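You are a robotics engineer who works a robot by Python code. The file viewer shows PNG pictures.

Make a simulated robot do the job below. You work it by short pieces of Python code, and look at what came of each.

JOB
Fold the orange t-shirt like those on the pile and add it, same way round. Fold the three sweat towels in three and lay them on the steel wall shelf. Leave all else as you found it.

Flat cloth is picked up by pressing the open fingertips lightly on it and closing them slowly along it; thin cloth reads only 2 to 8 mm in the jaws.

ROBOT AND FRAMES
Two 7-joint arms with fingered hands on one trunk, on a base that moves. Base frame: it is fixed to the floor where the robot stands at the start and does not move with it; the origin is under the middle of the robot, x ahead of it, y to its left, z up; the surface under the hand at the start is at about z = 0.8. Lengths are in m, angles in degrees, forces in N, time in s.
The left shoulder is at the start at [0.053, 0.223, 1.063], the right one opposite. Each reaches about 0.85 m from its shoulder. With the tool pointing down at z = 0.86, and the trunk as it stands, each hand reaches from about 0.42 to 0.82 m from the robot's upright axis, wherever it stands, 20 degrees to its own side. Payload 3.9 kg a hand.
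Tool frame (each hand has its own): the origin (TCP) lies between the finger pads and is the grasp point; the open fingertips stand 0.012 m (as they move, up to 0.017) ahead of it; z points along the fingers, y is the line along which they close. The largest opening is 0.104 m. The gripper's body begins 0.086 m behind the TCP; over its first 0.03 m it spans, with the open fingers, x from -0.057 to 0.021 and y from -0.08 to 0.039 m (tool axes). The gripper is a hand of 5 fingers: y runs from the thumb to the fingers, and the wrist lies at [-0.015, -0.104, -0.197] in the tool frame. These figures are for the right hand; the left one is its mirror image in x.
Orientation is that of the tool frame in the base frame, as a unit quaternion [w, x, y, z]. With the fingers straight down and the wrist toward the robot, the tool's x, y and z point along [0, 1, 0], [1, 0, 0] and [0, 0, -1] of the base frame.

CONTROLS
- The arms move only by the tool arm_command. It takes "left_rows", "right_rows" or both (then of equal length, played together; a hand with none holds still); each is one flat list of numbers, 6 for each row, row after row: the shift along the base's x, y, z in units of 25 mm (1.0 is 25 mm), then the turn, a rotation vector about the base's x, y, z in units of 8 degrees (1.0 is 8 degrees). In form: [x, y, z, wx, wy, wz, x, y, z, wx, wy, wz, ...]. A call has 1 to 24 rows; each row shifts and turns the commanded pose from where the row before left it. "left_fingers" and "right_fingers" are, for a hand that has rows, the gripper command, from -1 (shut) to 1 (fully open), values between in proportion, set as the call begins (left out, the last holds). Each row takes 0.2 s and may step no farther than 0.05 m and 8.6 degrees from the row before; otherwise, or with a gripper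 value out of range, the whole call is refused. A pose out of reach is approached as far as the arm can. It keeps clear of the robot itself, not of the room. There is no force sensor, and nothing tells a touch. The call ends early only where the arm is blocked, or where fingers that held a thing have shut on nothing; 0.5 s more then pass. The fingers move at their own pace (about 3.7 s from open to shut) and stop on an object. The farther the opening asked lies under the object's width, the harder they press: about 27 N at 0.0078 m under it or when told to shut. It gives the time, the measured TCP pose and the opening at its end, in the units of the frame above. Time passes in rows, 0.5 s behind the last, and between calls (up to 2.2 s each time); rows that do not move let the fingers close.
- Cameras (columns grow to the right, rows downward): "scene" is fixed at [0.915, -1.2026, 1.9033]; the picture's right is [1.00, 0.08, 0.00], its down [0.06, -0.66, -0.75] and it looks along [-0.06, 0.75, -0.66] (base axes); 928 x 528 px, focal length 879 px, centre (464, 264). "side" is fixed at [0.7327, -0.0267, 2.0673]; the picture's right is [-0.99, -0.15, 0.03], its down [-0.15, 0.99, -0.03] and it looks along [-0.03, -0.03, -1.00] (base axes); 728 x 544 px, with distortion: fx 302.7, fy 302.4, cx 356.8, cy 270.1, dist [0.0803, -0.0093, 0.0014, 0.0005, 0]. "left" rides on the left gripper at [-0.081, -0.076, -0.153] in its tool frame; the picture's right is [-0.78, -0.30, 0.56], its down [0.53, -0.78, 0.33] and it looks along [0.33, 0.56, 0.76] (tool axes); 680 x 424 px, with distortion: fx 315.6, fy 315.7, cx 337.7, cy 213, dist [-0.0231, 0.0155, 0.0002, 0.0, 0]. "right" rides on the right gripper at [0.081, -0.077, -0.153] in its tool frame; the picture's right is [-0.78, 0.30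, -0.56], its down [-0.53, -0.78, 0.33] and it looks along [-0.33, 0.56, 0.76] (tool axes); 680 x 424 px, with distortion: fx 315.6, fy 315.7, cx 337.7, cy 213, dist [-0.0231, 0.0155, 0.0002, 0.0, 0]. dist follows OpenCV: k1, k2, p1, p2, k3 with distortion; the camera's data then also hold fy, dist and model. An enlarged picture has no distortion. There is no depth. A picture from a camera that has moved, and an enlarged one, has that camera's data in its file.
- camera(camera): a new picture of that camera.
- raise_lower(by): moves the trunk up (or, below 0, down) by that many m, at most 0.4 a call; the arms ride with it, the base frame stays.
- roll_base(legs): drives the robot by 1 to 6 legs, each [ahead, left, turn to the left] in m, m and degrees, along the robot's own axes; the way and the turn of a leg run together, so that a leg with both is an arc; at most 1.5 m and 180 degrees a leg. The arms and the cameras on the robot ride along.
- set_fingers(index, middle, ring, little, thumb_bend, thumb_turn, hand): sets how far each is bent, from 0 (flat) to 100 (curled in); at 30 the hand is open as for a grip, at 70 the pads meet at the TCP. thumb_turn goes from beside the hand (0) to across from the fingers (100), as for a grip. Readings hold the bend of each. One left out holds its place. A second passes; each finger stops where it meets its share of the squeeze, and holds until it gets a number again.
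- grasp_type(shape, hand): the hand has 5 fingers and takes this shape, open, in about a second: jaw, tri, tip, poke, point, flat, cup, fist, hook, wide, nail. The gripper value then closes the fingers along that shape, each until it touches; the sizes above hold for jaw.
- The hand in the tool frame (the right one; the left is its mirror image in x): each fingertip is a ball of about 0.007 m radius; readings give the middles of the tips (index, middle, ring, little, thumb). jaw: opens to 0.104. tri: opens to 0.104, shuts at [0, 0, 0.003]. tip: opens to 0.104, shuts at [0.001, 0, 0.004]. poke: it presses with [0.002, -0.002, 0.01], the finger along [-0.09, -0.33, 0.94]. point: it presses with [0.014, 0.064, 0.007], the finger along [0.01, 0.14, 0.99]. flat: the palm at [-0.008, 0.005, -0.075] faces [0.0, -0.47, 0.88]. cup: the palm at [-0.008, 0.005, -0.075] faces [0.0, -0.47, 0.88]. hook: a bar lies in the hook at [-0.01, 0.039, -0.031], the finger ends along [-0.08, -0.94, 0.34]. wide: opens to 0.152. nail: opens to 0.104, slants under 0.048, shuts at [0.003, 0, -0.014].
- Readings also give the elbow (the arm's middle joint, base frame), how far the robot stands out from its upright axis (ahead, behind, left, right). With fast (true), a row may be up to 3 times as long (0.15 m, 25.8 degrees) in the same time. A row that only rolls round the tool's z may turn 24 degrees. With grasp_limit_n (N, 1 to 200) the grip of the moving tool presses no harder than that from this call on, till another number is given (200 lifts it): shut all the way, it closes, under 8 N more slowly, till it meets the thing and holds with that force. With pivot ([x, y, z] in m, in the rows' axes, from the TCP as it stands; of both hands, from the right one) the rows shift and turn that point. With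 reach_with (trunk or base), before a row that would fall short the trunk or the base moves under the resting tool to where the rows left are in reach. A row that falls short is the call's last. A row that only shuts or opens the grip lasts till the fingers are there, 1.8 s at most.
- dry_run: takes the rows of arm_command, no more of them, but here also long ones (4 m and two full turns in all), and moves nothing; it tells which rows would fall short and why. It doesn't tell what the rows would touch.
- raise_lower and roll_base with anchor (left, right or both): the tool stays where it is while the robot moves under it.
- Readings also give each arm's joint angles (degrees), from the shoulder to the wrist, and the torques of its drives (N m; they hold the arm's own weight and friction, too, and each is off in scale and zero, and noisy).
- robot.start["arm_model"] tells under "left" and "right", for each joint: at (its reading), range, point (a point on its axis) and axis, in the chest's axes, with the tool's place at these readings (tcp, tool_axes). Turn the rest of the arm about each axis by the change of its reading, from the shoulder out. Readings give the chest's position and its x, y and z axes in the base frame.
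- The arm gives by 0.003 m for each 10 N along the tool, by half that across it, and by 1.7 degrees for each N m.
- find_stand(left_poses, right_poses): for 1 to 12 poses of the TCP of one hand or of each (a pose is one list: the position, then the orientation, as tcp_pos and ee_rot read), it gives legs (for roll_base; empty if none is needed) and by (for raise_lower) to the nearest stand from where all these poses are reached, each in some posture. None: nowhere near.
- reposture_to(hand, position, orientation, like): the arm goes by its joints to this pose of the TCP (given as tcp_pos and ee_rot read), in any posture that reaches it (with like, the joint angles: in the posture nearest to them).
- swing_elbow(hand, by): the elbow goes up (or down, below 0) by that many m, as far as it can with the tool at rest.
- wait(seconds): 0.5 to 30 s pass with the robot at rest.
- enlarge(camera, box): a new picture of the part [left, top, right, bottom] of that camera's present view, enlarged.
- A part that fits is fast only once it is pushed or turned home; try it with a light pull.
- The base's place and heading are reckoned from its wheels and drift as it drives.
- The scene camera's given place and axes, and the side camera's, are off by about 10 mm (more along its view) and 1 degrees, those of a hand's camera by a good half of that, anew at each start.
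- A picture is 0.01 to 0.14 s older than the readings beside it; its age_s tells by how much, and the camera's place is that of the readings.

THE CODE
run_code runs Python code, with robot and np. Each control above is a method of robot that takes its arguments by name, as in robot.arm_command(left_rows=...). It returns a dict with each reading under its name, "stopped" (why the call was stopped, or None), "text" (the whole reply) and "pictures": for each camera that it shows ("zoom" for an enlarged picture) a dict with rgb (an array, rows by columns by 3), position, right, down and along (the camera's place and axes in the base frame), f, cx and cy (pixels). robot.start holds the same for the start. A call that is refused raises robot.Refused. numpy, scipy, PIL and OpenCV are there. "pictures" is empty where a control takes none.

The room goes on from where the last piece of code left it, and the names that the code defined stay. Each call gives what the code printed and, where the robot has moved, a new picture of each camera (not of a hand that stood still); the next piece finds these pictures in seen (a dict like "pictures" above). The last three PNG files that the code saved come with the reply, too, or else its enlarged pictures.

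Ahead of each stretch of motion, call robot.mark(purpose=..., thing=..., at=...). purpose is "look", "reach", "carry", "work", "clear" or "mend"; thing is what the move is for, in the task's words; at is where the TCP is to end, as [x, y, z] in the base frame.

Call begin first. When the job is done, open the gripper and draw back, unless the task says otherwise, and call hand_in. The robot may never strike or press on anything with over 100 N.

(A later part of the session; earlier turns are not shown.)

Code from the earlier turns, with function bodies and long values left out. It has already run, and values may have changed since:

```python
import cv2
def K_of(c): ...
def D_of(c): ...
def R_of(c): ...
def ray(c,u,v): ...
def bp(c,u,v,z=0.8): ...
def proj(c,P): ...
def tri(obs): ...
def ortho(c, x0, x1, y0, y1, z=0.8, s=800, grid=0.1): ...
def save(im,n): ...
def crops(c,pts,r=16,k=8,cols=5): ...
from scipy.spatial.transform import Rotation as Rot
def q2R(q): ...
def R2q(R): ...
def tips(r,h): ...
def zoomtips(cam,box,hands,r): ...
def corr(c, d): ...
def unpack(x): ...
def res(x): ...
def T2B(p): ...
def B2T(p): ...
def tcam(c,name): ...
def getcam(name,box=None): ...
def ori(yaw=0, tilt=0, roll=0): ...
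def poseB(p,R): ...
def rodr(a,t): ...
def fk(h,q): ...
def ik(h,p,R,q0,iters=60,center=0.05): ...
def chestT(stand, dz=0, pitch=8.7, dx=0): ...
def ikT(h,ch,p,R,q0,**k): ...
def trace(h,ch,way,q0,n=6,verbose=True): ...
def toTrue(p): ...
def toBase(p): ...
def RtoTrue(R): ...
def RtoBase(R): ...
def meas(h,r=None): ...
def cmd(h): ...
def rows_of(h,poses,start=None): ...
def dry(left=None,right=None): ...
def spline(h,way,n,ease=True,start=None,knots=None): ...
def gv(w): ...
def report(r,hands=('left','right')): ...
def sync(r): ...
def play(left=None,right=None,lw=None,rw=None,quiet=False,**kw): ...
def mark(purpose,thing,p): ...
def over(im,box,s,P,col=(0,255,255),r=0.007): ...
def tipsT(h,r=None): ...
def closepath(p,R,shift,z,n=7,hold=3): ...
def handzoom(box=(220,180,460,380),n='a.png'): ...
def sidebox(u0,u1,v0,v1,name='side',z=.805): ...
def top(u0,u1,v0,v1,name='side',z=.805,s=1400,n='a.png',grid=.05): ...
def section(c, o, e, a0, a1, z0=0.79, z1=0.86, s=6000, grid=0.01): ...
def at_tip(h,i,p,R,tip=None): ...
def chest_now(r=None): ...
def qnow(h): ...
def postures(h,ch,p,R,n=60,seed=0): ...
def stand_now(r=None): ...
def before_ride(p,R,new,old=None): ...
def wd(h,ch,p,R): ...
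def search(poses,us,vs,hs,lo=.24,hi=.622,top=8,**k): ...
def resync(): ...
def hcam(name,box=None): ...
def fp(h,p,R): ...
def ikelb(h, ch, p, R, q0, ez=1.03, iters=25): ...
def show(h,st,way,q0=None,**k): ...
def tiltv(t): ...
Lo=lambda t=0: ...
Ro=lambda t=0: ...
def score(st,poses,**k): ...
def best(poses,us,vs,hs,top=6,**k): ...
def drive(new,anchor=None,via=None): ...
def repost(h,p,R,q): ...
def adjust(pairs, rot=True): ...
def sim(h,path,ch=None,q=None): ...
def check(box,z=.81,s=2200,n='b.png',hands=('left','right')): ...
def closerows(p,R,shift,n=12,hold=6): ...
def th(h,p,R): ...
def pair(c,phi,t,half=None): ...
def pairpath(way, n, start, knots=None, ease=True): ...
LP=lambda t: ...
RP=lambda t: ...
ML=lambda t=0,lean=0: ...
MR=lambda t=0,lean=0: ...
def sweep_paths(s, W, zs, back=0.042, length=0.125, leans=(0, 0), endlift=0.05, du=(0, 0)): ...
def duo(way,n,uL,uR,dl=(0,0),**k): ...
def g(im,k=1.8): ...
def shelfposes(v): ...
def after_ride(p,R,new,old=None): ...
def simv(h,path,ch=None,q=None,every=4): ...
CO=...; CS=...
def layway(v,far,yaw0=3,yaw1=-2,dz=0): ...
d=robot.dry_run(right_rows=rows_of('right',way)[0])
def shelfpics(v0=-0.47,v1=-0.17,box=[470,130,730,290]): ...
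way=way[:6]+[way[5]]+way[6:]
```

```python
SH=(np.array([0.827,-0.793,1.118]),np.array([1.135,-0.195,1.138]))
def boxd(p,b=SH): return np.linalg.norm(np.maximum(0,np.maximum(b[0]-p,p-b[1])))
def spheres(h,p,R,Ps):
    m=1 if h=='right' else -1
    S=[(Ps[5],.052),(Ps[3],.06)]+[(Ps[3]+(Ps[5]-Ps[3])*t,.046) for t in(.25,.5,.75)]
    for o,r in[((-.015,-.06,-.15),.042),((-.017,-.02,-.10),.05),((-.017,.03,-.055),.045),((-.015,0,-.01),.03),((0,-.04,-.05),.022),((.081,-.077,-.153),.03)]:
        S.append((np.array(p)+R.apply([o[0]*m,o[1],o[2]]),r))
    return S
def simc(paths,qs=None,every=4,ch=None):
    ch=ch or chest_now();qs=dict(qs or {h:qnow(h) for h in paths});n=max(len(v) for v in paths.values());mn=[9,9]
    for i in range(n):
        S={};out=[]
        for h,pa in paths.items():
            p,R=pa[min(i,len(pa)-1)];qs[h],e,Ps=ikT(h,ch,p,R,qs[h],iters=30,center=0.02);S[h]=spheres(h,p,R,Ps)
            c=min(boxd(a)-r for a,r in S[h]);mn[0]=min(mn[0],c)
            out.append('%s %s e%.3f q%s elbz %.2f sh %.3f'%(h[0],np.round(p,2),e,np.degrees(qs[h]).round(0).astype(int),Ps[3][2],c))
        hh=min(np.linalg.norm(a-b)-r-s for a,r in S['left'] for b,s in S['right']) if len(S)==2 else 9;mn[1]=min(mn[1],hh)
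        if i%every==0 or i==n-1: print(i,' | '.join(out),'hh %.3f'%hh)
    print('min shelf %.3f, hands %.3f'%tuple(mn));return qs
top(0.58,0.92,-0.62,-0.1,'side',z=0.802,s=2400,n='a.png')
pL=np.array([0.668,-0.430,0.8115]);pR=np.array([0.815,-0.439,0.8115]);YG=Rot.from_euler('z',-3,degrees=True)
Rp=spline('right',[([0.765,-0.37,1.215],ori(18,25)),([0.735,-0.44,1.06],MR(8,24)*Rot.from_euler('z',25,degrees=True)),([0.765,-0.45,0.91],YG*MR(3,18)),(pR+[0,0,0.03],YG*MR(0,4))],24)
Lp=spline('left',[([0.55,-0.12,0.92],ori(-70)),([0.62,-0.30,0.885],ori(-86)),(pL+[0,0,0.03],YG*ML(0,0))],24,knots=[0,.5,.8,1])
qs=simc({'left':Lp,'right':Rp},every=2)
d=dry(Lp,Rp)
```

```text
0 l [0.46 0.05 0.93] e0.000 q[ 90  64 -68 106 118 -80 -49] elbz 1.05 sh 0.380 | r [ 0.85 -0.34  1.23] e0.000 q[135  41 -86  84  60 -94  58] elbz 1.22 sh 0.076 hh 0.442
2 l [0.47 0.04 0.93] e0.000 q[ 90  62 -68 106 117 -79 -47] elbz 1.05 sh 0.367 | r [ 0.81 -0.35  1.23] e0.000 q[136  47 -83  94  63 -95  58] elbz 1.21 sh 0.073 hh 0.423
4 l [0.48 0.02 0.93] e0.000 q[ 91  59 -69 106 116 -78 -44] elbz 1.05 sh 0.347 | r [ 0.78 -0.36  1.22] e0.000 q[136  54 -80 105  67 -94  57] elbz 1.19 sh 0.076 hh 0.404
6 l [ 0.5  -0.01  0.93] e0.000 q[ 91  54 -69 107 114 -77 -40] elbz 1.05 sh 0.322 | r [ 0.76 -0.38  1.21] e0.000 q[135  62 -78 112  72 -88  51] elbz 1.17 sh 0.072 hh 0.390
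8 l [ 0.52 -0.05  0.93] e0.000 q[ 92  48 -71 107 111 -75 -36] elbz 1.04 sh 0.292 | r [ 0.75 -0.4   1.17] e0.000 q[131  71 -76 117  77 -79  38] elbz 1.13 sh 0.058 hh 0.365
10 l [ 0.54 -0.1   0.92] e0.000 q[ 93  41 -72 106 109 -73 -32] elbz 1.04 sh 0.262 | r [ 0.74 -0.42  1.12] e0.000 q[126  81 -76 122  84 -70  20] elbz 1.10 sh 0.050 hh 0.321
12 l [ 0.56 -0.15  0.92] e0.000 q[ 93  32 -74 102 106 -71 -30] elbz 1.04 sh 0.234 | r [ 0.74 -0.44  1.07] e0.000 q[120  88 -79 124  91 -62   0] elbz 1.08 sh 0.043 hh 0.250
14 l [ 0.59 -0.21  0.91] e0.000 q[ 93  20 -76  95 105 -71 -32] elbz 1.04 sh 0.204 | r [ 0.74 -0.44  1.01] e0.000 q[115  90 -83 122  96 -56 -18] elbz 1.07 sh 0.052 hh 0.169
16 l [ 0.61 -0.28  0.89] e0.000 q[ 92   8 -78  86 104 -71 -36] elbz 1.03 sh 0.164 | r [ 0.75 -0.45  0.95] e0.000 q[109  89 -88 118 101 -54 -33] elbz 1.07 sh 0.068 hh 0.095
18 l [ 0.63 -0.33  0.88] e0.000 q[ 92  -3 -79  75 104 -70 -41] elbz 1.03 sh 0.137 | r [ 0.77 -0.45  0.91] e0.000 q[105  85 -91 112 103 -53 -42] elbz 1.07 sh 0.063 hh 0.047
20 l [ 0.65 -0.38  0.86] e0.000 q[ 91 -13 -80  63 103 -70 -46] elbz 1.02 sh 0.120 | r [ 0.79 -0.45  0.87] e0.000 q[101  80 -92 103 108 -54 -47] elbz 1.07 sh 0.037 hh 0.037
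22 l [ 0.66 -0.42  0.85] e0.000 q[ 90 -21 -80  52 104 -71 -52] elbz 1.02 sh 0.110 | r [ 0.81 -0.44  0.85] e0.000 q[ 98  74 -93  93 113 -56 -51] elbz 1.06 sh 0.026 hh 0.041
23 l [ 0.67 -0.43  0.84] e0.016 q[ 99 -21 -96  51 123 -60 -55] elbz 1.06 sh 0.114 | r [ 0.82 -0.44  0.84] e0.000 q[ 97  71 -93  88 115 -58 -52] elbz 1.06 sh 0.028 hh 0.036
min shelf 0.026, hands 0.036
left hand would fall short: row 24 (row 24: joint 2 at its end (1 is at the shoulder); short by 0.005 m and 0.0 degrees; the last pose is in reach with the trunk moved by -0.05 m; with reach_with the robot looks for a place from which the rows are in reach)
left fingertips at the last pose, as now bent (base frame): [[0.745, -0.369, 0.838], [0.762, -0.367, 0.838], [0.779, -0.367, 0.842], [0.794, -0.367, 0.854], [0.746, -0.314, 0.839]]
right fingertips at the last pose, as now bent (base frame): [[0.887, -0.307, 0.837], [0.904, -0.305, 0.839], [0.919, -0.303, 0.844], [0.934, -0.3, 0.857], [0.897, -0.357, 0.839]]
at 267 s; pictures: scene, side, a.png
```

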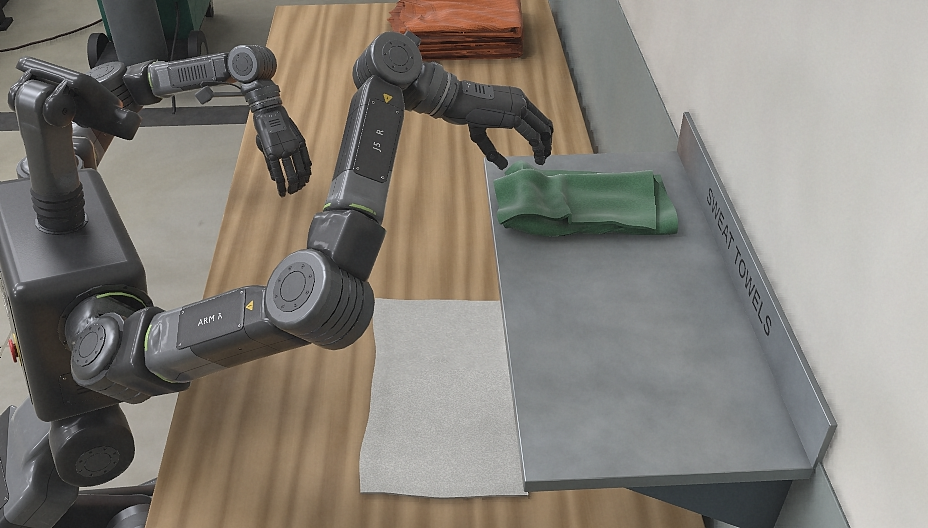

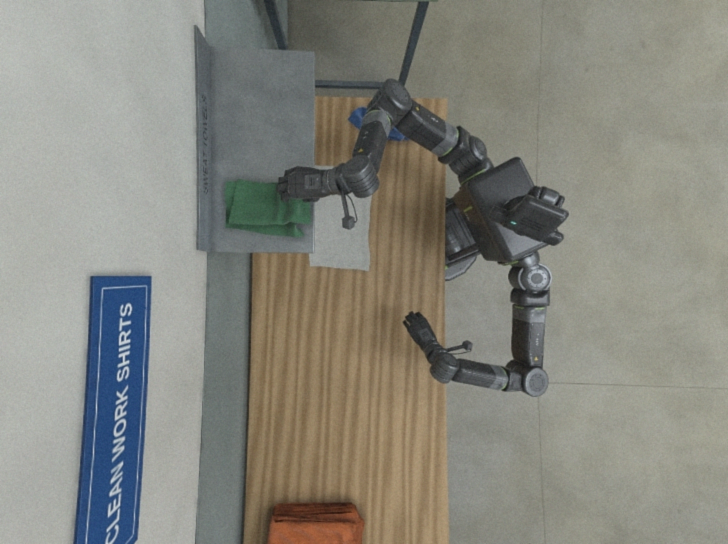

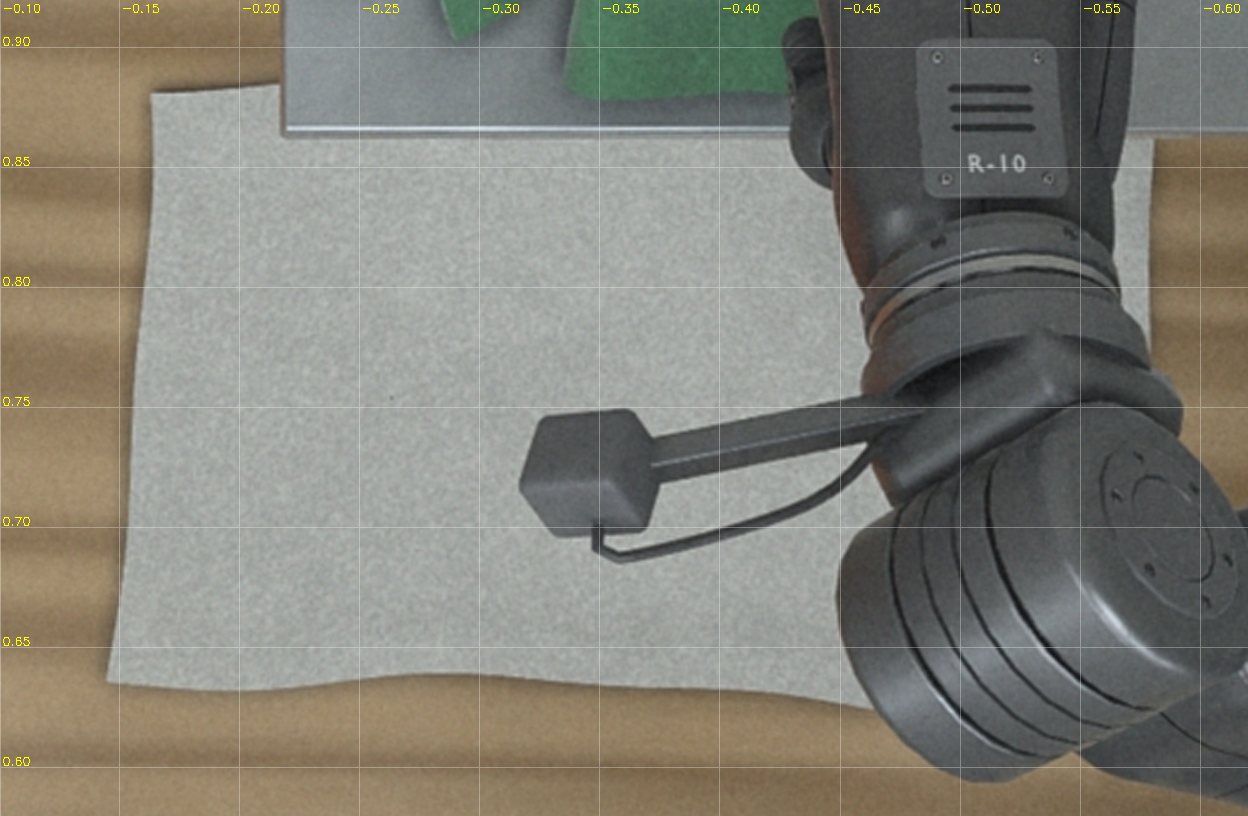

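```python
Rz=lambda a: Rot.from_euler('z',a,degrees=True)
pL=np.array([0.663,-0.428,0.8115]);pR=np.array([0.812,-0.439,0.8115])
RL=Rz(5)*ML(0,4);RR=Rz(-3)*MR(0,4)
Rp=spline('right',[([0.765,-0.37,1.215],ori(18,25)),([0.73,-0.44,1.06],MR(8,24)*Rot.from_euler('z',25,degrees=True)),([0.76,-0.45,0.91],YG*MR(3,18)),(pR+[0,0,0.028],RR)],24)
Lp=spline('left',[([0.55,-0.12,0.92],ori(-70)),([0.615,-0.30,0.885],ori(-82)),(pL+[0,0,0.028],RL)],24,knots=[0,.5,.8,1])
qs=simc({'left':Lp,'right':Rp},every=8)
dn=lambda h,P,p,R: spline(h,[(p,R)],4,start=P[-1])
Ld,Rd=dn('left',Lp,pL,RL),dn('right',Rp,pR,RR)
qs=simc({'left':Ld,'right':Rd},qs)
def foldway(p0,R0,vend,du,yaw,M,l0):
    v0=p0[1];D=vend-v0
    W=[(.06,.855,-2,l0+5),(.25,.895,-8,l0+11),(.5,.907,-15,l0+13),(.78,.885,-21,l0+12),(.95,.848,-25,l0+10),(1,.83,-25,l0+9)]
    return [([p0[0]+du*f,v0+D*f,z],Rz(yaw)*M(t,l)) for f,z,t,l in W]
sL=(pL+[0,0.02,0],RL);sR=(pR+[0,0.02,0],RR)
Lf=spline('left',foldway(sL[0],RL,-0.172,0.008,5,ML,-4),20,start=sL);Rf=spline('right',foldway(sR[0],RR,-0.185,0.008,-3,MR,4),20,start=sR)
qs=simc({'left':Lf,'right':Rf},qs,every=3)
d=robot.dry_run(left_rows=rows_of('left',Lp[1::2]+Ld)[0],right_rows=rows_of('right',Rp[1::2]+Rd)[0]) if False else None
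d=dry(Lp[1::2]+Ld[-1:]+Lf[1::2],Rp[1::2]+Rd[-1:]+Rf[1::2])
```

```text
0 l [0.46 0.05 0.93] e0.000 q[ 90  64 -68 106 118 -80 -49] elbz 1.05 sh 0.380 | r [ 0.85 -0.34  1.23] e0.000 q[135  41 -86  84  60 -94  58] elbz 1.22 sh 0.076 hh 0.442
8 l [ 0.52 -0.05  0.93] e0.000 q[ 92  48 -71 107 111 -75 -36] elbz 1.04 sh 0.291 | r [ 0.74 -0.4   1.17] e0.000 q[131  71 -76 118  78 -79  38] elbz 1.13 sh 0.060 hh 0.365
16 l [ 0.61 -0.28  0.89] e0.000 q[ 92   9 -78  89 102 -69 -32] elbz 1.03 sh 0.174 | r [ 0.75 -0.45  0.95] e0.000 q[109  89 -88 119 100 -54 -33] elbz 1.07 sh 0.073 hh 0.094
23 l [ 0.66 -0.43  0.84] e0.000 q[ 89 -19 -83  61  96 -62 -39] elbz 1.02 sh 0.138 | r [ 0.81 -0.44  0.84] e0.000 q[ 97  72 -93  89 115 -57 -52] elbz 1.06 sh 0.031 hh 0.038
min shelf 0.029, hands 0.037
0 l [ 0.66 -0.43  0.83] e0.000 q[ 89 -19 -83  61  96 -62 -39] elbz 1.01 sh 0.140 | r [ 0.81 -0.44  0.83] e0.000 q[ 96  72 -93  89 115 -57 -53] elbz 1.06 sh 0.036 hh 0.038
3 l [ 0.66 -0.43  0.81] e0.000 q[ 86 -19 -84  60  95 -60 -40] elbz 1.00 sh 0.151 | r [ 0.81 -0.44  0.81] e0.000 q[ 93  71 -92  89 115 -54 -54] elbz 1.05 sh 0.058 hh 0.038
min shelf 0.036, hands 0.038
0 l [ 0.66 -0.41  0.82] e0.000 q[ 87 -15 -83  62  96 -62 -41] elbz 1.00 sh 0.144 | r [ 0.81 -0.42  0.82] e0.000 q[ 94  69 -92  90 112 -54 -50] elbz 1.05 sh 0.050 hh 0.035
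3 l [ 0.66 -0.39  0.86] e0.000 q[ 89 -14 -79  63 100 -66 -42] elbz 1.02 sh 0.124 | r [ 0.81 -0.41  0.85] e0.000 q[ 98  69 -91  94 106 -56 -44] elbz 1.06 sh 0.022 hh 0.025
6 l [ 0.66 -0.36  0.89] e0.000 q[ 90  -5 -76  73  99 -63 -41] elbz 1.02 sh 0.132 | r [ 0.81 -0.37  0.89] e0.000 q[103  64 -90  96  97 -60 -34] elbz 1.07 sh 0.004 hh 0.016
9 l [ 0.67 -0.31  0.91] e0.000 q[ 86   4 -71  79 102 -62 -47] elbz 1.00 sh 0.144 | r [ 0.82 -0.32  0.91] e0.000 q[106  53 -91  93  90 -66 -26] elbz 1.09 sh 0.005 hh 0.011
12 l [ 0.67 -0.25  0.9 ] e0.000 q[ 81  11 -66  78 108 -65 -57] elbz 0.98 sh 0.158 | r [ 0.82 -0.26  0.9 ] e0.000 q[106  39 -93  83  88 -71 -23] elbz 1.10 sh 0.002 hh 0.011
15 l [ 0.67 -0.2   0.87] e0.000 q[ 76  15 -62  73 113 -68 -68] elbz 0.95 sh 0.183 | r [ 0.82 -0.22  0.87] e0.000 q[104  28 -94  71  87 -73 -23] elbz 1.09 sh 0.002 hh 0.013
18 l [ 0.67 -0.18  0.84] e0.000 q[ 73  15 -60  67 115 -72 -74] elbz 0.93 sh 0.212 | r [ 0.82 -0.19  0.84] e0.000 q[100  22 -94  63  87 -72 -25] elbz 1.07 sh 0.018 hh 0.017
19 l [ 0.67 -0.17  0.83] e0.000 q[ 72  15 -60  66 115 -73 -76] elbz 0.93 sh 0.219 | r [ 0.82 -0.18  0.83] e0.000 q[ 99  20 -94  61  87 -72 -25] elbz 1.07 sh 0.024 hh 0.017
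min shelf 0.000, hands 0.011
every row is in reach
left fingertips at the last pose, as now bent (base frame): [[0.716, -0.113, 0.838], [0.732, -0.108, 0.839], [0.748, -0.103, 0.844], [0.761, -0.095, 0.857], [0.71, -0.062, 0.816]]
right fingertips at the last pose, as now bent (base frame): [[0.858, -0.059, 0.815], [0.874, -0.056, 0.818], [0.888, -0.05, 0.825], [0.901, -0.041, 0.838], [0.867, -0.103, 0.838]]
at 267 s; pictures: scene, side
```

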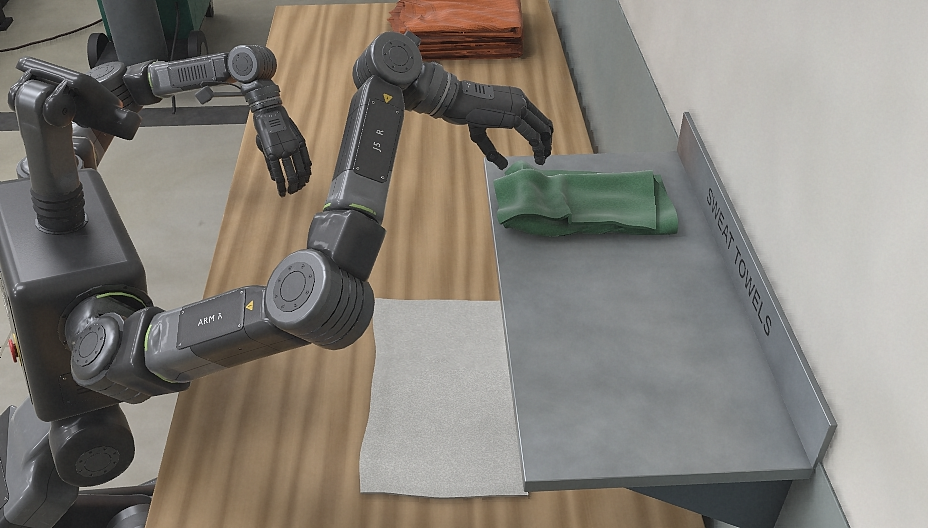

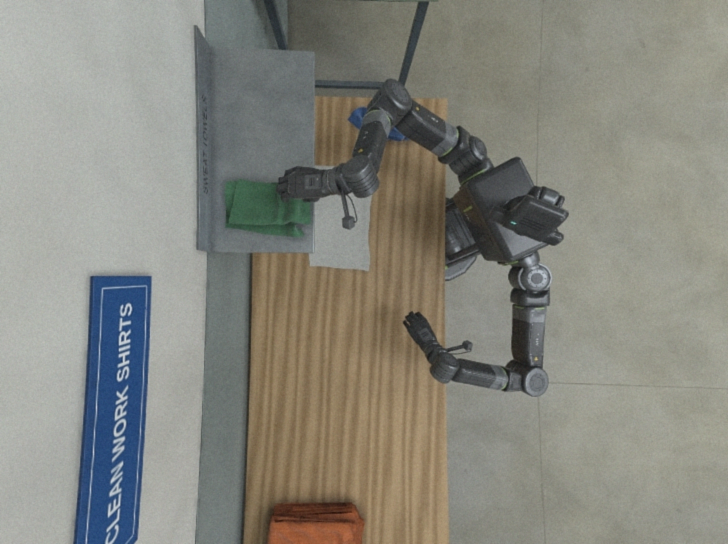

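```python
def foldway(p0,vend,du,yaw,M,lean,tend):
    v0=p0[1];D=vend-v0
    W=[(.06,.848,.08,.62),(.25,.882,.3,.95),(.5,.895,.6,1),(.78,.878,.85,.95),(.95,.847,1,.8),(1,.83,1,.7)]
    return [([p0[0]+du*f,v0+D*f,z],Rz(yaw)*M(t*tend,l*lean)) for f,z,t,l in W]
Rp=spline('right',[([0.765,-0.37,1.215],ori(18,25)),([0.73,-0.44,1.06],MR(8,24)*Rot.from_euler('z',25,degrees=True)),([0.755,-0.45,0.91],YG*MR(5,20)),(pR+[0,0,0.024],Rz(-3)*MR(0,7))],24)
Lp=spline('left',[([0.55,-0.12,0.92],ori(-70)),([0.615,-0.30,0.885],ori(-82)),(pL+[0,0,0.024],Rz(5)*ML(0,6))],24,knots=[0,.5,.8,1])
qs=simc({'left':Lp,'right':Rp},every=30)
Lf=spline('left',foldway(sL[0],-0.172,0.004,5,ML,20,-20),20,start=sL);Rf=spline('right',foldway(sR[0],-0.185,0.004,-3,MR,27,-20),20,start=sR)
qs=simc({'left':Lf,'right':Rf},qs,every=3)
d=robot.dry_run(left_rows=rows_of('left',Lp)[0],right_rows=rows_of('right',Rp)[0]);print(d['text'][:100])
if 'every row' in d['text']:
    mark('reach','grey sweat towel',Rp[-1][0])
    r=play(Lp,Rp,lw=0.05,rw=0.05)
    check((0.58,0.92,-0.62,-0.25),z=0.802,s=1800,n='c.png')
    top(0.58,0.92,-0.62,-0.1,'scene',z=0.802,s=1800,n='a.png')
```

```text
0 l [0.46 0.05 0.93] e0.000 q[ 90  64 -68 106 118 -80 -49] elbz 1.05 sh 0.380 | r [ 0.85 -0.34  1.23] e0.000 q[135  41 -86  84  60 -94  58] elbz 1.22 sh 0.076 hh 0.442
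23 l [ 0.66 -0.43  0.84] e0.000 q[ 89 -18 -84  64  94 -60 -38] elbz 1.02 sh 0.146 | r [ 0.81 -0.44  0.84] e0.000 q[ 97  73 -94  92 113 -54 -52] elbz 1.06 sh 0.038 hh 0.031
min shelf 0.038, hands 0.031
0 l [ 0.66 -0.41  0.82] e0.000 q[ 87 -15 -84  65  94 -60 -40] elbz 1.00 sh 0.153 | r [ 0.81 -0.42  0.82] e0.000 q[ 95  70 -95  91 112 -52 -50] elbz 1.05 sh 0.055 hh 0.033
3 l [ 0.66 -0.4   0.84] e0.000 q[ 89 -10 -84  74  90 -57 -36] elbz 1.01 sh 0.161 | r [ 0.81 -0.41  0.84] e0.000 q[ 98  72 -94  98 102 -49 -44] elbz 1.06 sh 0.046 hh 0.015
6 l [ 0.66 -0.37  0.87] e0.000 q[ 90  -2 -82  84  87 -54 -34] elbz 1.02 sh 0.175 | r [ 0.81 -0.39  0.87] e0.000 q[101  70 -93 105  87 -50 -32] elbz 1.07 sh 0.046 hh 0.001
9 l [ 0.66 -0.31  0.89] e0.000 q[ 88   8 -77  90  91 -52 -41] elbz 1.01 sh 0.175 | r [ 0.81 -0.33  0.89] e0.000 q[104  59 -93 104  78 -57 -22] elbz 1.08 sh 0.045 hh -0.004
12 l [ 0.67 -0.25  0.89] e0.000 q[ 83  16 -72  90  99 -53 -53] elbz 0.98 sh 0.179 | r [ 0.81 -0.27  0.89] e0.000 q[105  45 -94  95  76 -63 -18] elbz 1.09 sh 0.042 hh -0.006
15 l [ 0.67 -0.2   0.86] e0.000 q[ 77  21 -67  86 106 -56 -65] elbz 0.96 sh 0.198 | r [ 0.82 -0.21  0.86] e0.000 q[103  33 -94  83  77 -66 -18] elbz 1.08 sh 0.039 hh -0.004
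18 l [ 0.67 -0.18  0.84] e0.000 q[ 74  21 -66  80 110 -60 -72] elbz 0.94 sh 0.219 | r [ 0.82 -0.19  0.84] e0.000 q[ 99  27 -94  74  79 -66 -20] elbz 1.07 sh 0.042 hh 0.004
19 l [ 0.67 -0.17  0.83] e0.000 q[ 73  21 -65  79 111 -61 -73] elbz 0.94 sh 0.224 | r [ 0.82 -0.18  0.83] e0.000 q[ 98  26 -93  72  80 -66 -20] elbz 1.06 sh 0.044 hh 0.006
min shelf 0.039, hands -0.006
every row is in reach
left fingertips at the last pose, as now bent (base frame): [[0.744, -0.368, 0
{"left joints allow a turn about the tool's z of": [10.0, -80.0], "right joints allow a turn about the tool's z of": [100.0, -140.0]}
t 273.0 stopped None base [0.2558, -0.3319, 35.1] chest [0.2706, -0.3229, 1.0703]
l tcp [ 0.6624 -0.4278  0.8361] dev mm [-0.6  0.2  0.6] ang [-0.1  0.1  0.2] w 0.0476 tipz [0.8317 0.8333 0.8389 0.852  0.8328] elb [ 0.45 -0.09  1.03] 
   q [91.6, -17.0, -86.9, 64.5, 98.3, -57.5, -37.4] tq [13.89, -0.73, 9.9, 2.02, 0.29, 0.62, 0.09]
r tcp [ 0.8108 -0.4397  0.8358] dev mm [-1.2 -0.7  0.3] ang [ 0.1  0.2 -0. ] w 0.0497 tipz [0.8314 0.8328 0.839  0.8526 0.8329] elb [ 0.57 -0.75  1.07] 
   q [103.0, 73.2, -100.7, 92.6, 114.4, -52.7, -52.0] tq [13.18, -0.23, 8.59, -1.13, 0.43, 0.54, -0.23]
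at 273 s; pictures: scene, right, left, side, c.png, a.png
```

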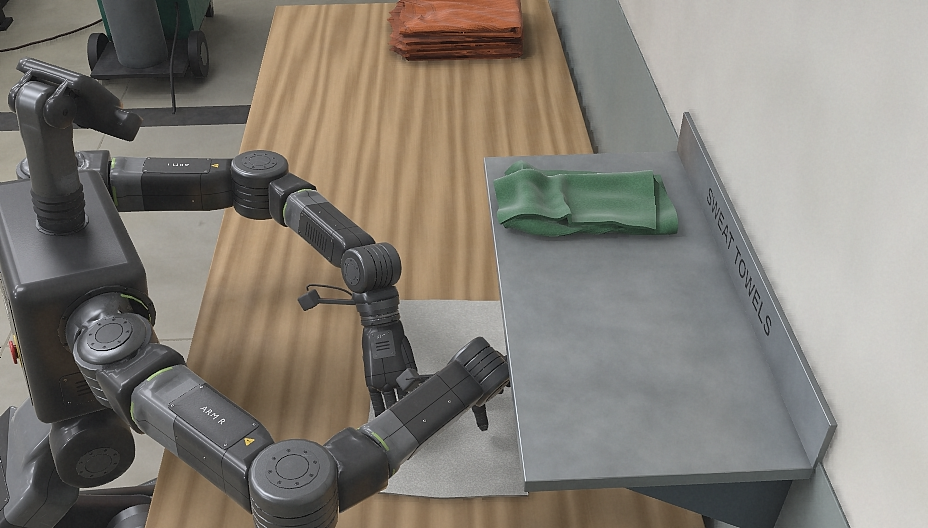

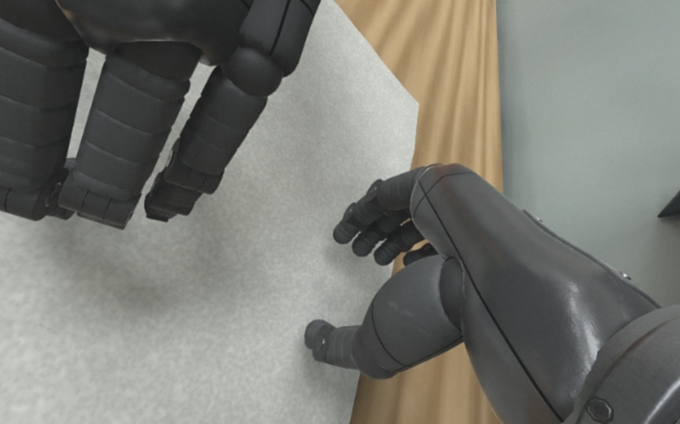

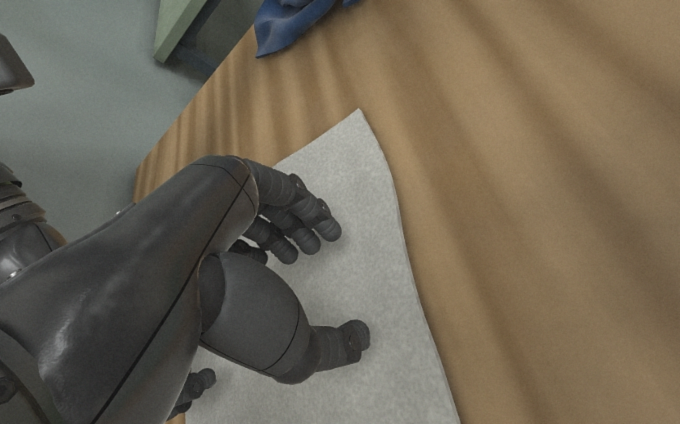

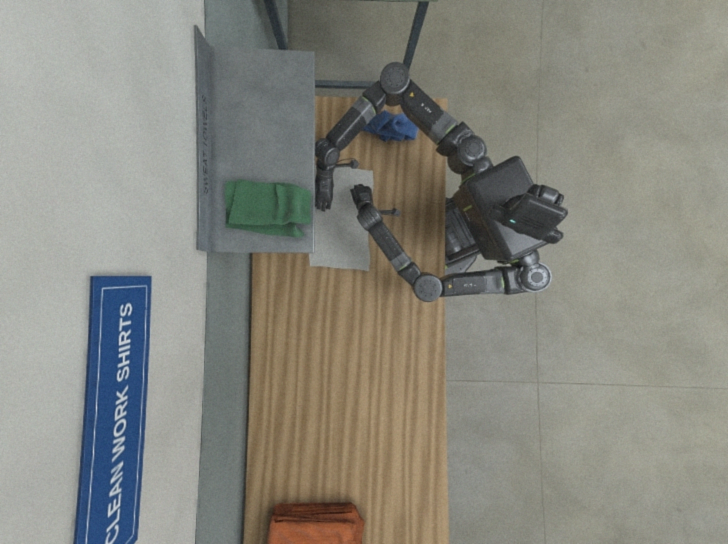

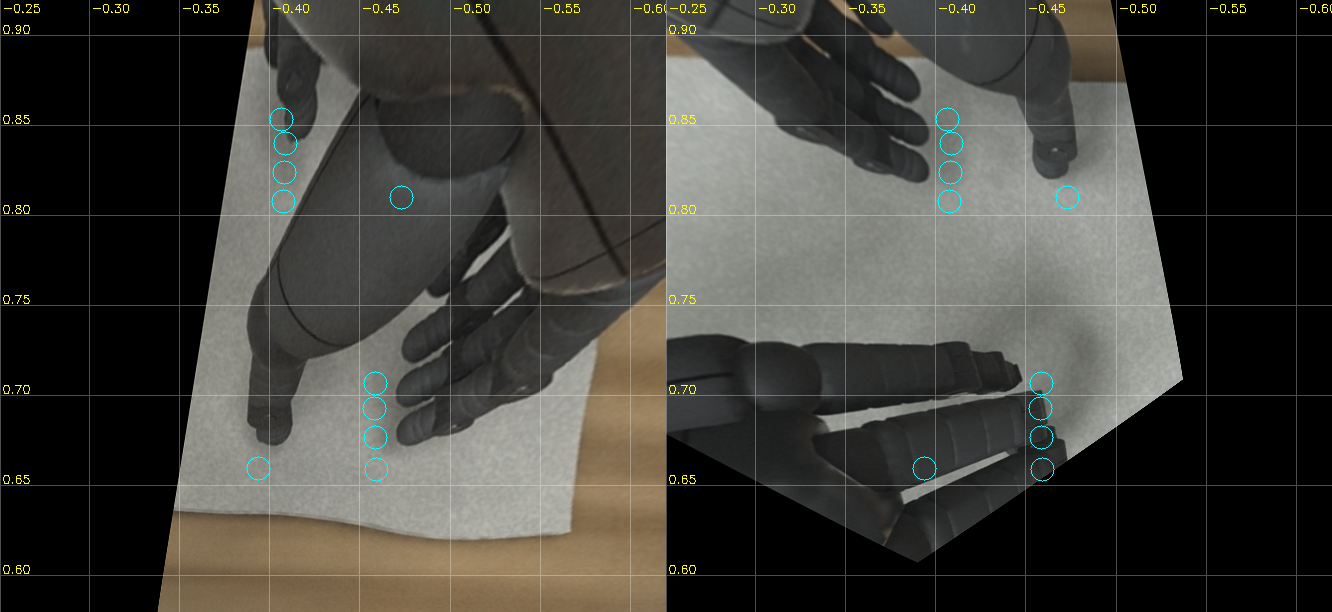

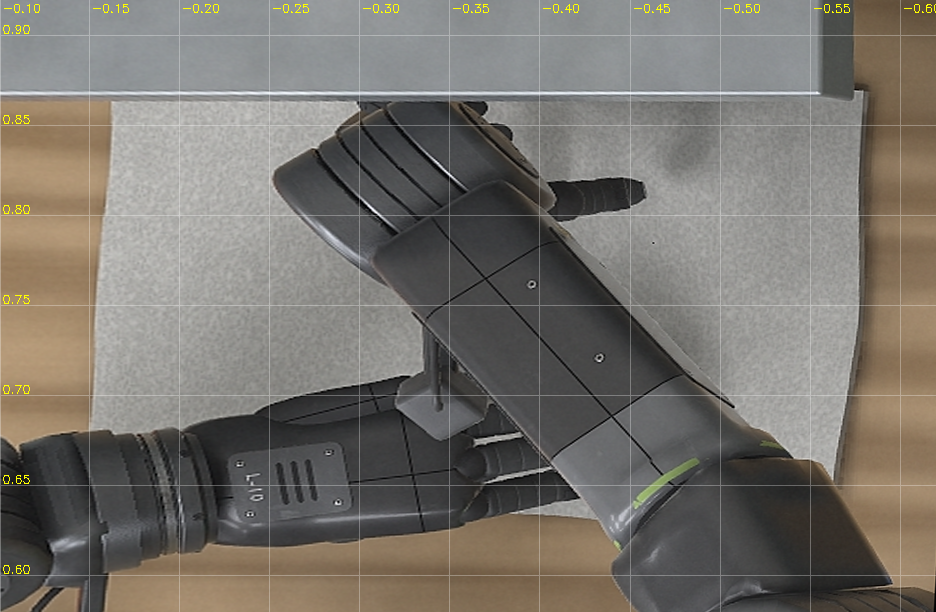

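```python
pL=np.array([0.664,-0.430,0.8115]);pR=np.array([0.813,-0.439,0.8115])
RL=Rz(5)*ML(0,3);RR=Rz(-3)*MR(0,3)
Ld,Rd=spline('left',[(pL,RL)],4),spline('right',[(pR,RR)],4)
simc({'left':Ld,'right':Rd})
d=robot.dry_run(left_rows=rows_of('left',Ld)[0],right_rows=rows_of('right',Rd)[0]);print(d['text'][:200])
if 'every row' in d['text']:
    mark('reach','grey sweat towel',pR)
    r=play(Ld,Rd)
    dz=[meas(h)[0][2]-0.8115 for h in('left','right')];print(dz)
    if min(dz)>0.001:
        zs=[0.8115+max(0,x-0.0035) for x in dz];pL[2],pR[2]=zs
        mark('work','grey sweat towel',pR+[0,0.02,0])
        r=play(closerows(pL,RL,[0,0.02,0],n=11,hold=5),closerows(pR,RR,[0,0.02,0],n=11,hold=5),lw=0,rw=0,grasp_limit_n=7)
        print(r['left_fingertips'],r['right_fingertips'])
    handzoom()
```

```text
0 l [ 0.66 -0.43  0.83] e0.000 q[ 91 -17 -87  64  98 -58 -39] elbz 1.03 sh 0.146 | r [ 0.81 -0.44  0.83] e0.000 q[ 102   72 -100   92  115  -53  -52] elbz 1.07 sh 0.041 hh 0.033
3 l [ 0.66 -0.43  0.81] e0.000 q[ 88 -19 -87  59  99 -59 -41] elbz 1.01 sh 0.148 | r [ 0.81 -0.44  0.81] e0.000 q[ 98  71 -99  88 118 -53 -55] elbz 1.06 sh 0.058 hh 0.039
min shelf 0.041, hands 0.033
every row is in reach
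left fingertips at the last pose, as now bent (base frame): [[0.746, -0.375, 0.807], [0.763, -0.371, 0.808], [0.779, -0.367, 0.813], [0.794, -0.367, 0.826], [0.738, -0.31, 0.809]
{"left joints allow a turn about the tool's z of": [10.0, -80.0], "right joints allow a turn about the tool's z of": [110.0, -130.0]}
t 274.2 stopped None base [0.2558, -0.3319, 35.1] chest [0.2694, -0.3231, 1.0705]
l tcp [ 0.6638 -0.4303  0.8144] dev mm [-0.2 -0.3  2.9] ang [-0.2  0.1  0. ] w 0.0484 tipz [0.8103 0.8111 0.8158 0.8281 0.8111] elb [ 0.45 -0.1   1.01] 
   q [88.5, -19.2, -86.8, 58.8, 99.7, -59.1, -41.3] tq [11.62, -1.99, 6.87, 1.85, 0.27, 0.23, -0.01]
r tcp [ 0.8117 -0.4394  0.8141] dev mm [-1.3 -0.4  2.6] ang [ 0.1 -0.1 -0. ] w 0.0499 tipz [0.8096 0.8104 0.8156 0.8282 0.8119] elb [ 0.58 -0.74  1.06] 
   q [99.4, 70.9, -100.4, 88.0, 118.6, -53.3, -55.3] tq [10.89, -0.2, 6.84, -1.04, 0.24, 0.43, -0.26]
[np.float64(0.0028999999999999027), np.float64(0.0025999999999999357)]
{"left joints allow a turn about the tool's z of": [10.0, -90.0], "right joints allow a turn about the tool's z of": [110.0, -130.0]}
t 277.6 stopped None base [0.2558, -0.3319, 35.1] chest [0.2692, -0.3232, 1.0701]
l tcp [ 0.6635 -0.4115  0.8152] dev mm [-0.5 -1.5  3.7] ang [-0.3 -0.1  0. ] w 0.0 tipz [0.8098 0.8108 0.8153 0.8286 0.8109] elb [ 0.45 -0.08  1.01] 
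   q [89.2, -15.9, -87.3, 61.7, 101.0, -58.6, -41.8] tq [11.29, -0.43, 4.71, 2.04, 0.03, -0.49, 0.08]
r tcp [ 0.811 -0.42   0.815] dev mm [-2.  -1.   3.5] ang [-0.  0. -0.] w 0.0 tipz [0.8106 0.8101 0.8168 0.8304 0.8113] elb [ 0.59 -0.73  1.06] 
   q [99.5, 68.6, -100.2, 88.1, 117.3, -52.5, -52.4] tq [11.07, 0.43, 6.49, -1.06, -0.08, 0.78, -0.37]
[[-0.006, 0.0086, 0.0051], [0.0106, 0.0057, 0.005], [0.0283, 0.0006, 0.0014], [0.0425, 0.0011, -0.0111], [0.0015, -0.0111, 0.0043]] [[0.0071, 0.0014, 0.004], [-0.0114, 0.0012, 0.0055], [-0.0267, -0.0011, -0.0004], [-0.043, 0.0004, -0.0132], [0.0003, -0.0158, 0.0037]]
at 278 s; pictures: scene, right, left, side, a.png
```

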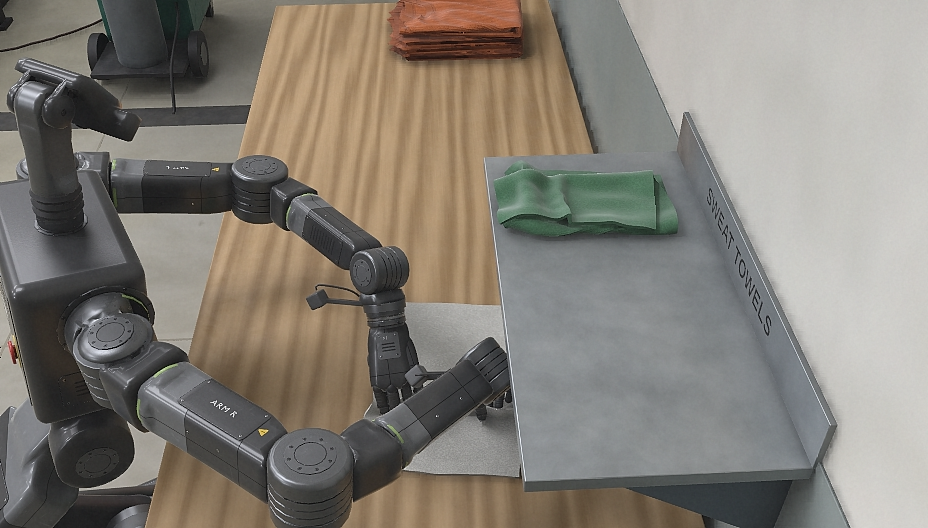

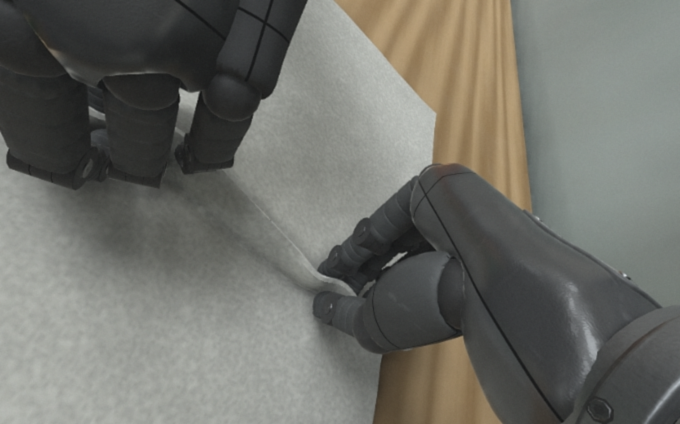

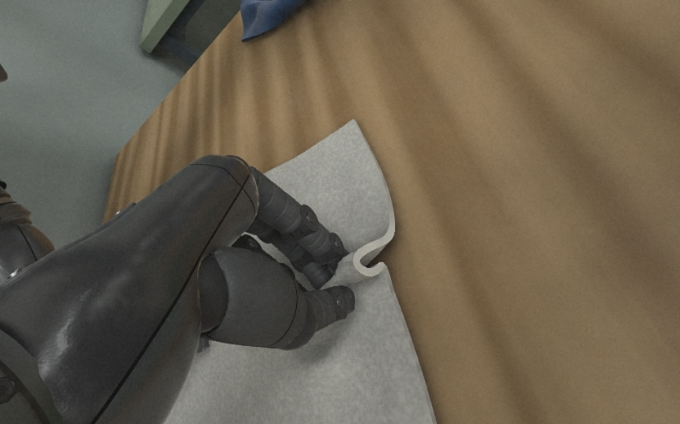

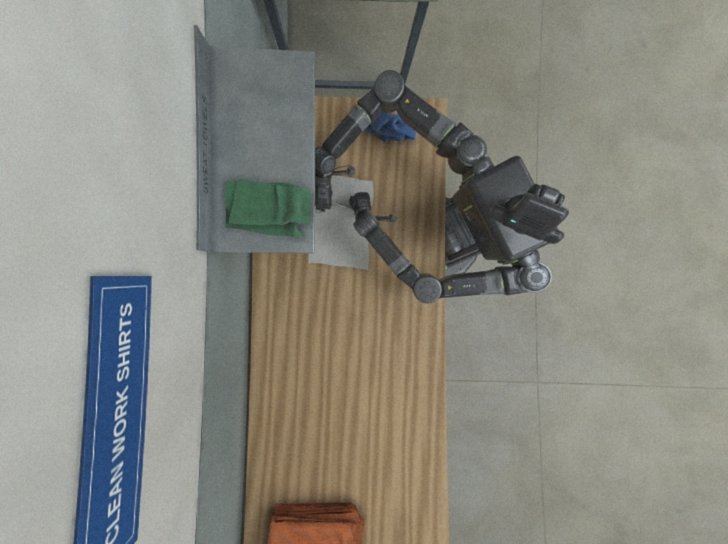

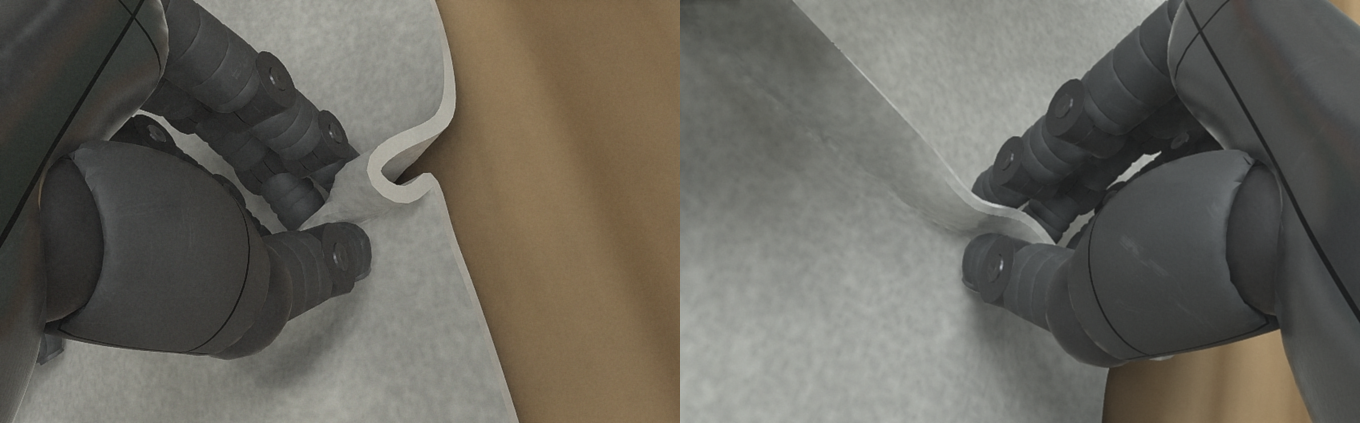

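```python
top(0.58,0.92,-0.62,-0.1,'side',z=0.802,s=2200,n='a.png')
CL=hcam('left');CR=hcam('right');print(bp(CL,354,119,0.803),bp(CL,270,168,0.803),bp(CR,436,113,0.803))
Lf=spline('left',foldway(cmd('left')[0],-0.176,0.004,5,ML,24,-20),20);Rf=spline('right',foldway(cmd('right')[0],-0.188,0.004,-3,MR,26,-14),20)
qs=simc({'left':Lf,'right':Rf},every=3)
```

```text
[ 0.62400516 -0.52164567  0.803     ] [ 0.71153656 -0.53721961  0.803     ] [ 0.88731716 -0.17446421  0.803     ]
0 l [ 0.66 -0.41  0.82] e0.000 q[ 89 -15 -88  64  99 -57 -41] elbz 1.02 sh 0.150 | r [ 0.81 -0.42  0.82] e0.000 q[  99   69 -100   89  115  -51  -51] elbz 1.06 sh 0.054 hh 0.034
3 l [ 0.66 -0.4   0.84] e0.000 q[ 92 -10 -88  74  93 -53 -36] elbz 1.03 sh 0.165 | r [ 0.81 -0.41  0.84] e0.000 q[102  71 -99  97 105 -48 -45] elbz 1.07 sh 0.045 hh 0.018
6 l [ 0.66 -0.38  0.87] e0.000 q[ 94  -2 -87  85  87 -48 -32] elbz 1.04 sh 0.184 | r [ 0.81 -0.39  0.87] e0.000 q[105  70 -98 103  91 -47 -34] elbz 1.07 sh 0.044 hh 0.002
9 l [ 0.67 -0.32  0.89] e0.000 q[ 92   9 -83  93  89 -45 -37] elbz 1.03 sh 0.181 | r [ 0.81 -0.34  0.89] e0.000 q[107  61 -97 104  81 -52 -23] elbz 1.09 sh 0.042 hh -0.003
12 l [ 0.67 -0.26  0.89] e0.000 q[ 86  18 -78  93  98 -45 -52] elbz 1.00 sh 0.184 | r [ 0.82 -0.27  0.89] e0.000 q[107  47 -97  96  78 -57 -17] elbz 1.09 sh 0.039 hh -0.004
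15 l [ 0.67 -0.21  0.86] e0.000 q[ 79  23 -72  89 108 -49 -66] elbz 0.97 sh 0.201 | r [ 0.82 -0.22  0.86] e0.000 q[104  36 -97  85  79 -59 -16] elbz 1.09 sh 0.039 hh -0.000
18 l [ 0.67 -0.18  0.84] e0.000 q[ 76  23 -70  83 112 -54 -73] elbz 0.95 sh 0.221 | r [ 0.82 -0.19  0.84] e0.000 q[100  31 -96  77  81 -59 -18] elbz 1.07 sh 0.043 hh 0.008
19 l [ 0.67 -0.18  0.83] e0.000 q[ 75  23 -70  81 113 -56 -74] elbz 0.95 sh 0.226 | r [ 0.82 -0.19  0.83] e0.000 q[ 99  30 -96  76  82 -59 -19] elbz 1.07 sh 0.045 hh 0.010
min shelf 0.039, hands -0.004
at 278 s; pictures: a.png
```

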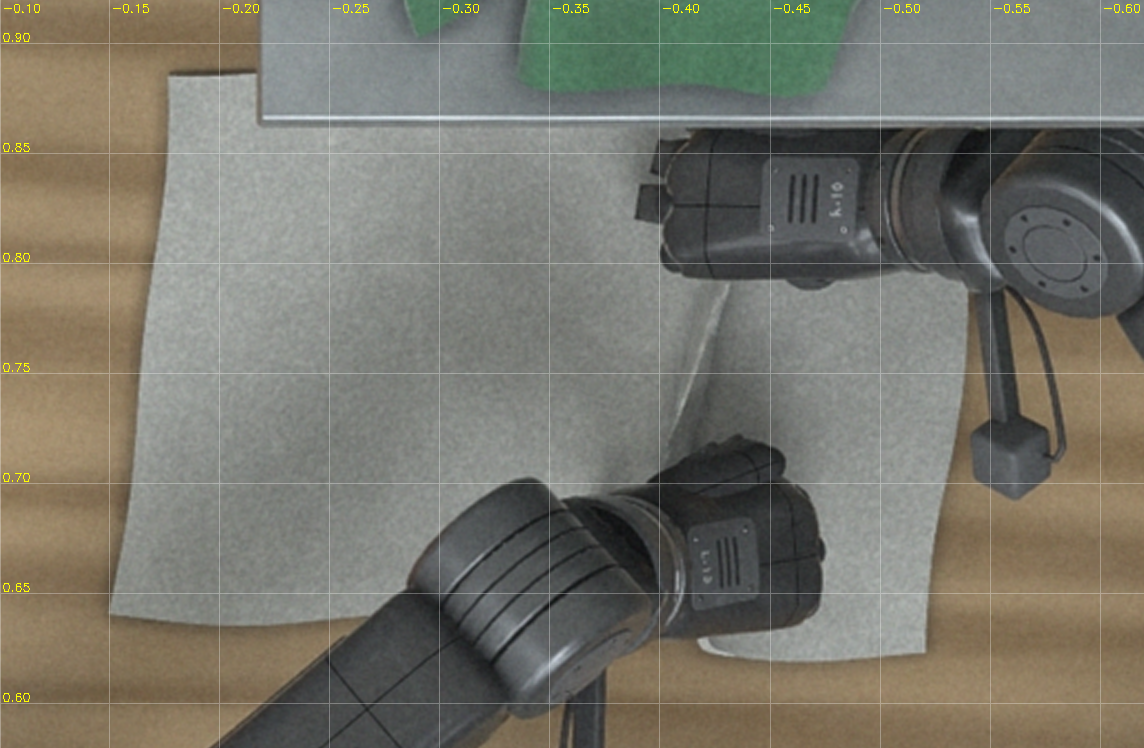

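```python
Lf=spline('left',foldway(cmd('left')[0],-0.180,0.008,5,ML,23,-20),20);Rf=spline('right',foldway(cmd('right')[0],-0.192,0.008,-3,MR,26,-14),20)
cam=np.array([l[1].inv().apply(r_[0]+r_[1].apply([.081,-.077,-.153])-l[0]) for l,r_ in zip(Lf,Rf)]);print(cam[::3].round(3))
qs=simc({'left':Lf,'right':Rf},every=30)
d=robot.dry_run(left_rows=rows_of('left',Lf)[0],right_rows=rows_of('right',Rf)[0]);print(d['text'][:200])
ok=all((c[1]>0.075 or c[2]<-0.14 or c[0]>0.085) for c in cam);print(ok)
if 'every row' in d['text'] and ok:
    mark('work','grey sweat towel',Rf[-1][0])
    r=play(Lf,Rf)
    print(r['left_fingertips'],r['right_fingertips'])
    handzoom((200,120,480,400))
    top(0.58,0.92,-0.42,-0.08,'side',z=0.808,s=2200,n='b.png')
    top(0.58,0.92,-0.42,-0.08,'scene',z=0.808,s=2200,n='c.png')
```

```text
[[ 0.056  0.086 -0.141]
 [ 0.052  0.085 -0.121]
 [ 0.043  0.089 -0.098]
 [ 0.037  0.091 -0.088]
 [ 0.038  0.089 -0.088]
 [ 0.042  0.091 -0.09 ]
 [ 0.046  0.095 -0.097]]
0 l [ 0.66 -0.41  0.82] e0.000 q[ 89 -15 -88  64 100 -57 -41] elbz 1.02 sh 0.150 | r [ 0.81 -0.42  0.82] e0.000 q[  99   69 -100   89  115  -51  -51] elbz 1.06 sh 0.054 hh 0.034
19 l [ 0.67 -0.18  0.83] e0.000 q[ 75  22 -69  80 113 -57 -74] elbz 0.95 sh 0.222 | r [ 0.82 -0.19  0.83] e0.000 q[ 99  30 -96  75  82 -59 -20] elbz 1.07 sh 0.043 hh 0.010
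min shelf 0.036, hands -0.004
every row is in reach
left fingertips at the last pose, as now bent (base frame): [[0.716, -0.104, 0.827], [0.731, -0.097, 0.83], [0.744, -0.086, 0.837], [0.753, -0.078, 0.852], [0.718, -0.083, 0.823]
True
{"left joints allow a turn about the tool's z of": [120.0, -30.0], "right joints allow a turn about the tool's z of": [80.0, -60.0]}
t 282.1 stopped None base [0.2558, -0.3319, 35.1] chest [0.2698, -0.3202, 1.0709]
l tcp [ 0.6712 -0.1795  0.83  ] dev mm [-0.8  0.5  0. ] ang [-0.2 -0.2 -0.1] w 0.0 tipz [0.8264 0.8305 0.8364 0.8516 0.824 ] elb [0.34 0.1  0.95] 
   q [76.4, 22.1, -71.6, 80.5, 114.1, -55.1, -74.3] tq [14.96, 0.43, 10.19, 3.87, 0.66, 0.48, 0.08]
r tcp [ 0.8185 -0.1921  0.8297] dev mm [-2.5 -0.1 -0.3] ang [ 0.2 -0.2  0.2] w 0.0 tipz [0.8231 0.8278 0.8385 0.855  0.8294] elb [ 0.66 -0.53  1.09] 
   q [103.5, 31.0, -102.4, 77.6, 86.0, -54.5, -18.3] tq [19.56, 1.43, 7.53, -1.4, -0.32, 0.69, -0.25]
[[-0.0058, 0.0067, 0.0049], [0.0113, 0.0068, 0.0054], [0.0283, 0.0006, 0.0014], [0.0425, 0.0011, -0.0111], [0.0018, -0.0109, 0.003]] [[0.0072, 0.0031, 0.004], [-0.0098, 0.0021, 0.0048], [-0.0267, -0.0011, -0.0004], [-0.043, 0.0004, -0.0132], [0.0008, -0.0155, 0.0041]]
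at 282 s; pictures: scene, right, left, side, a.png, b.png, c.png
```

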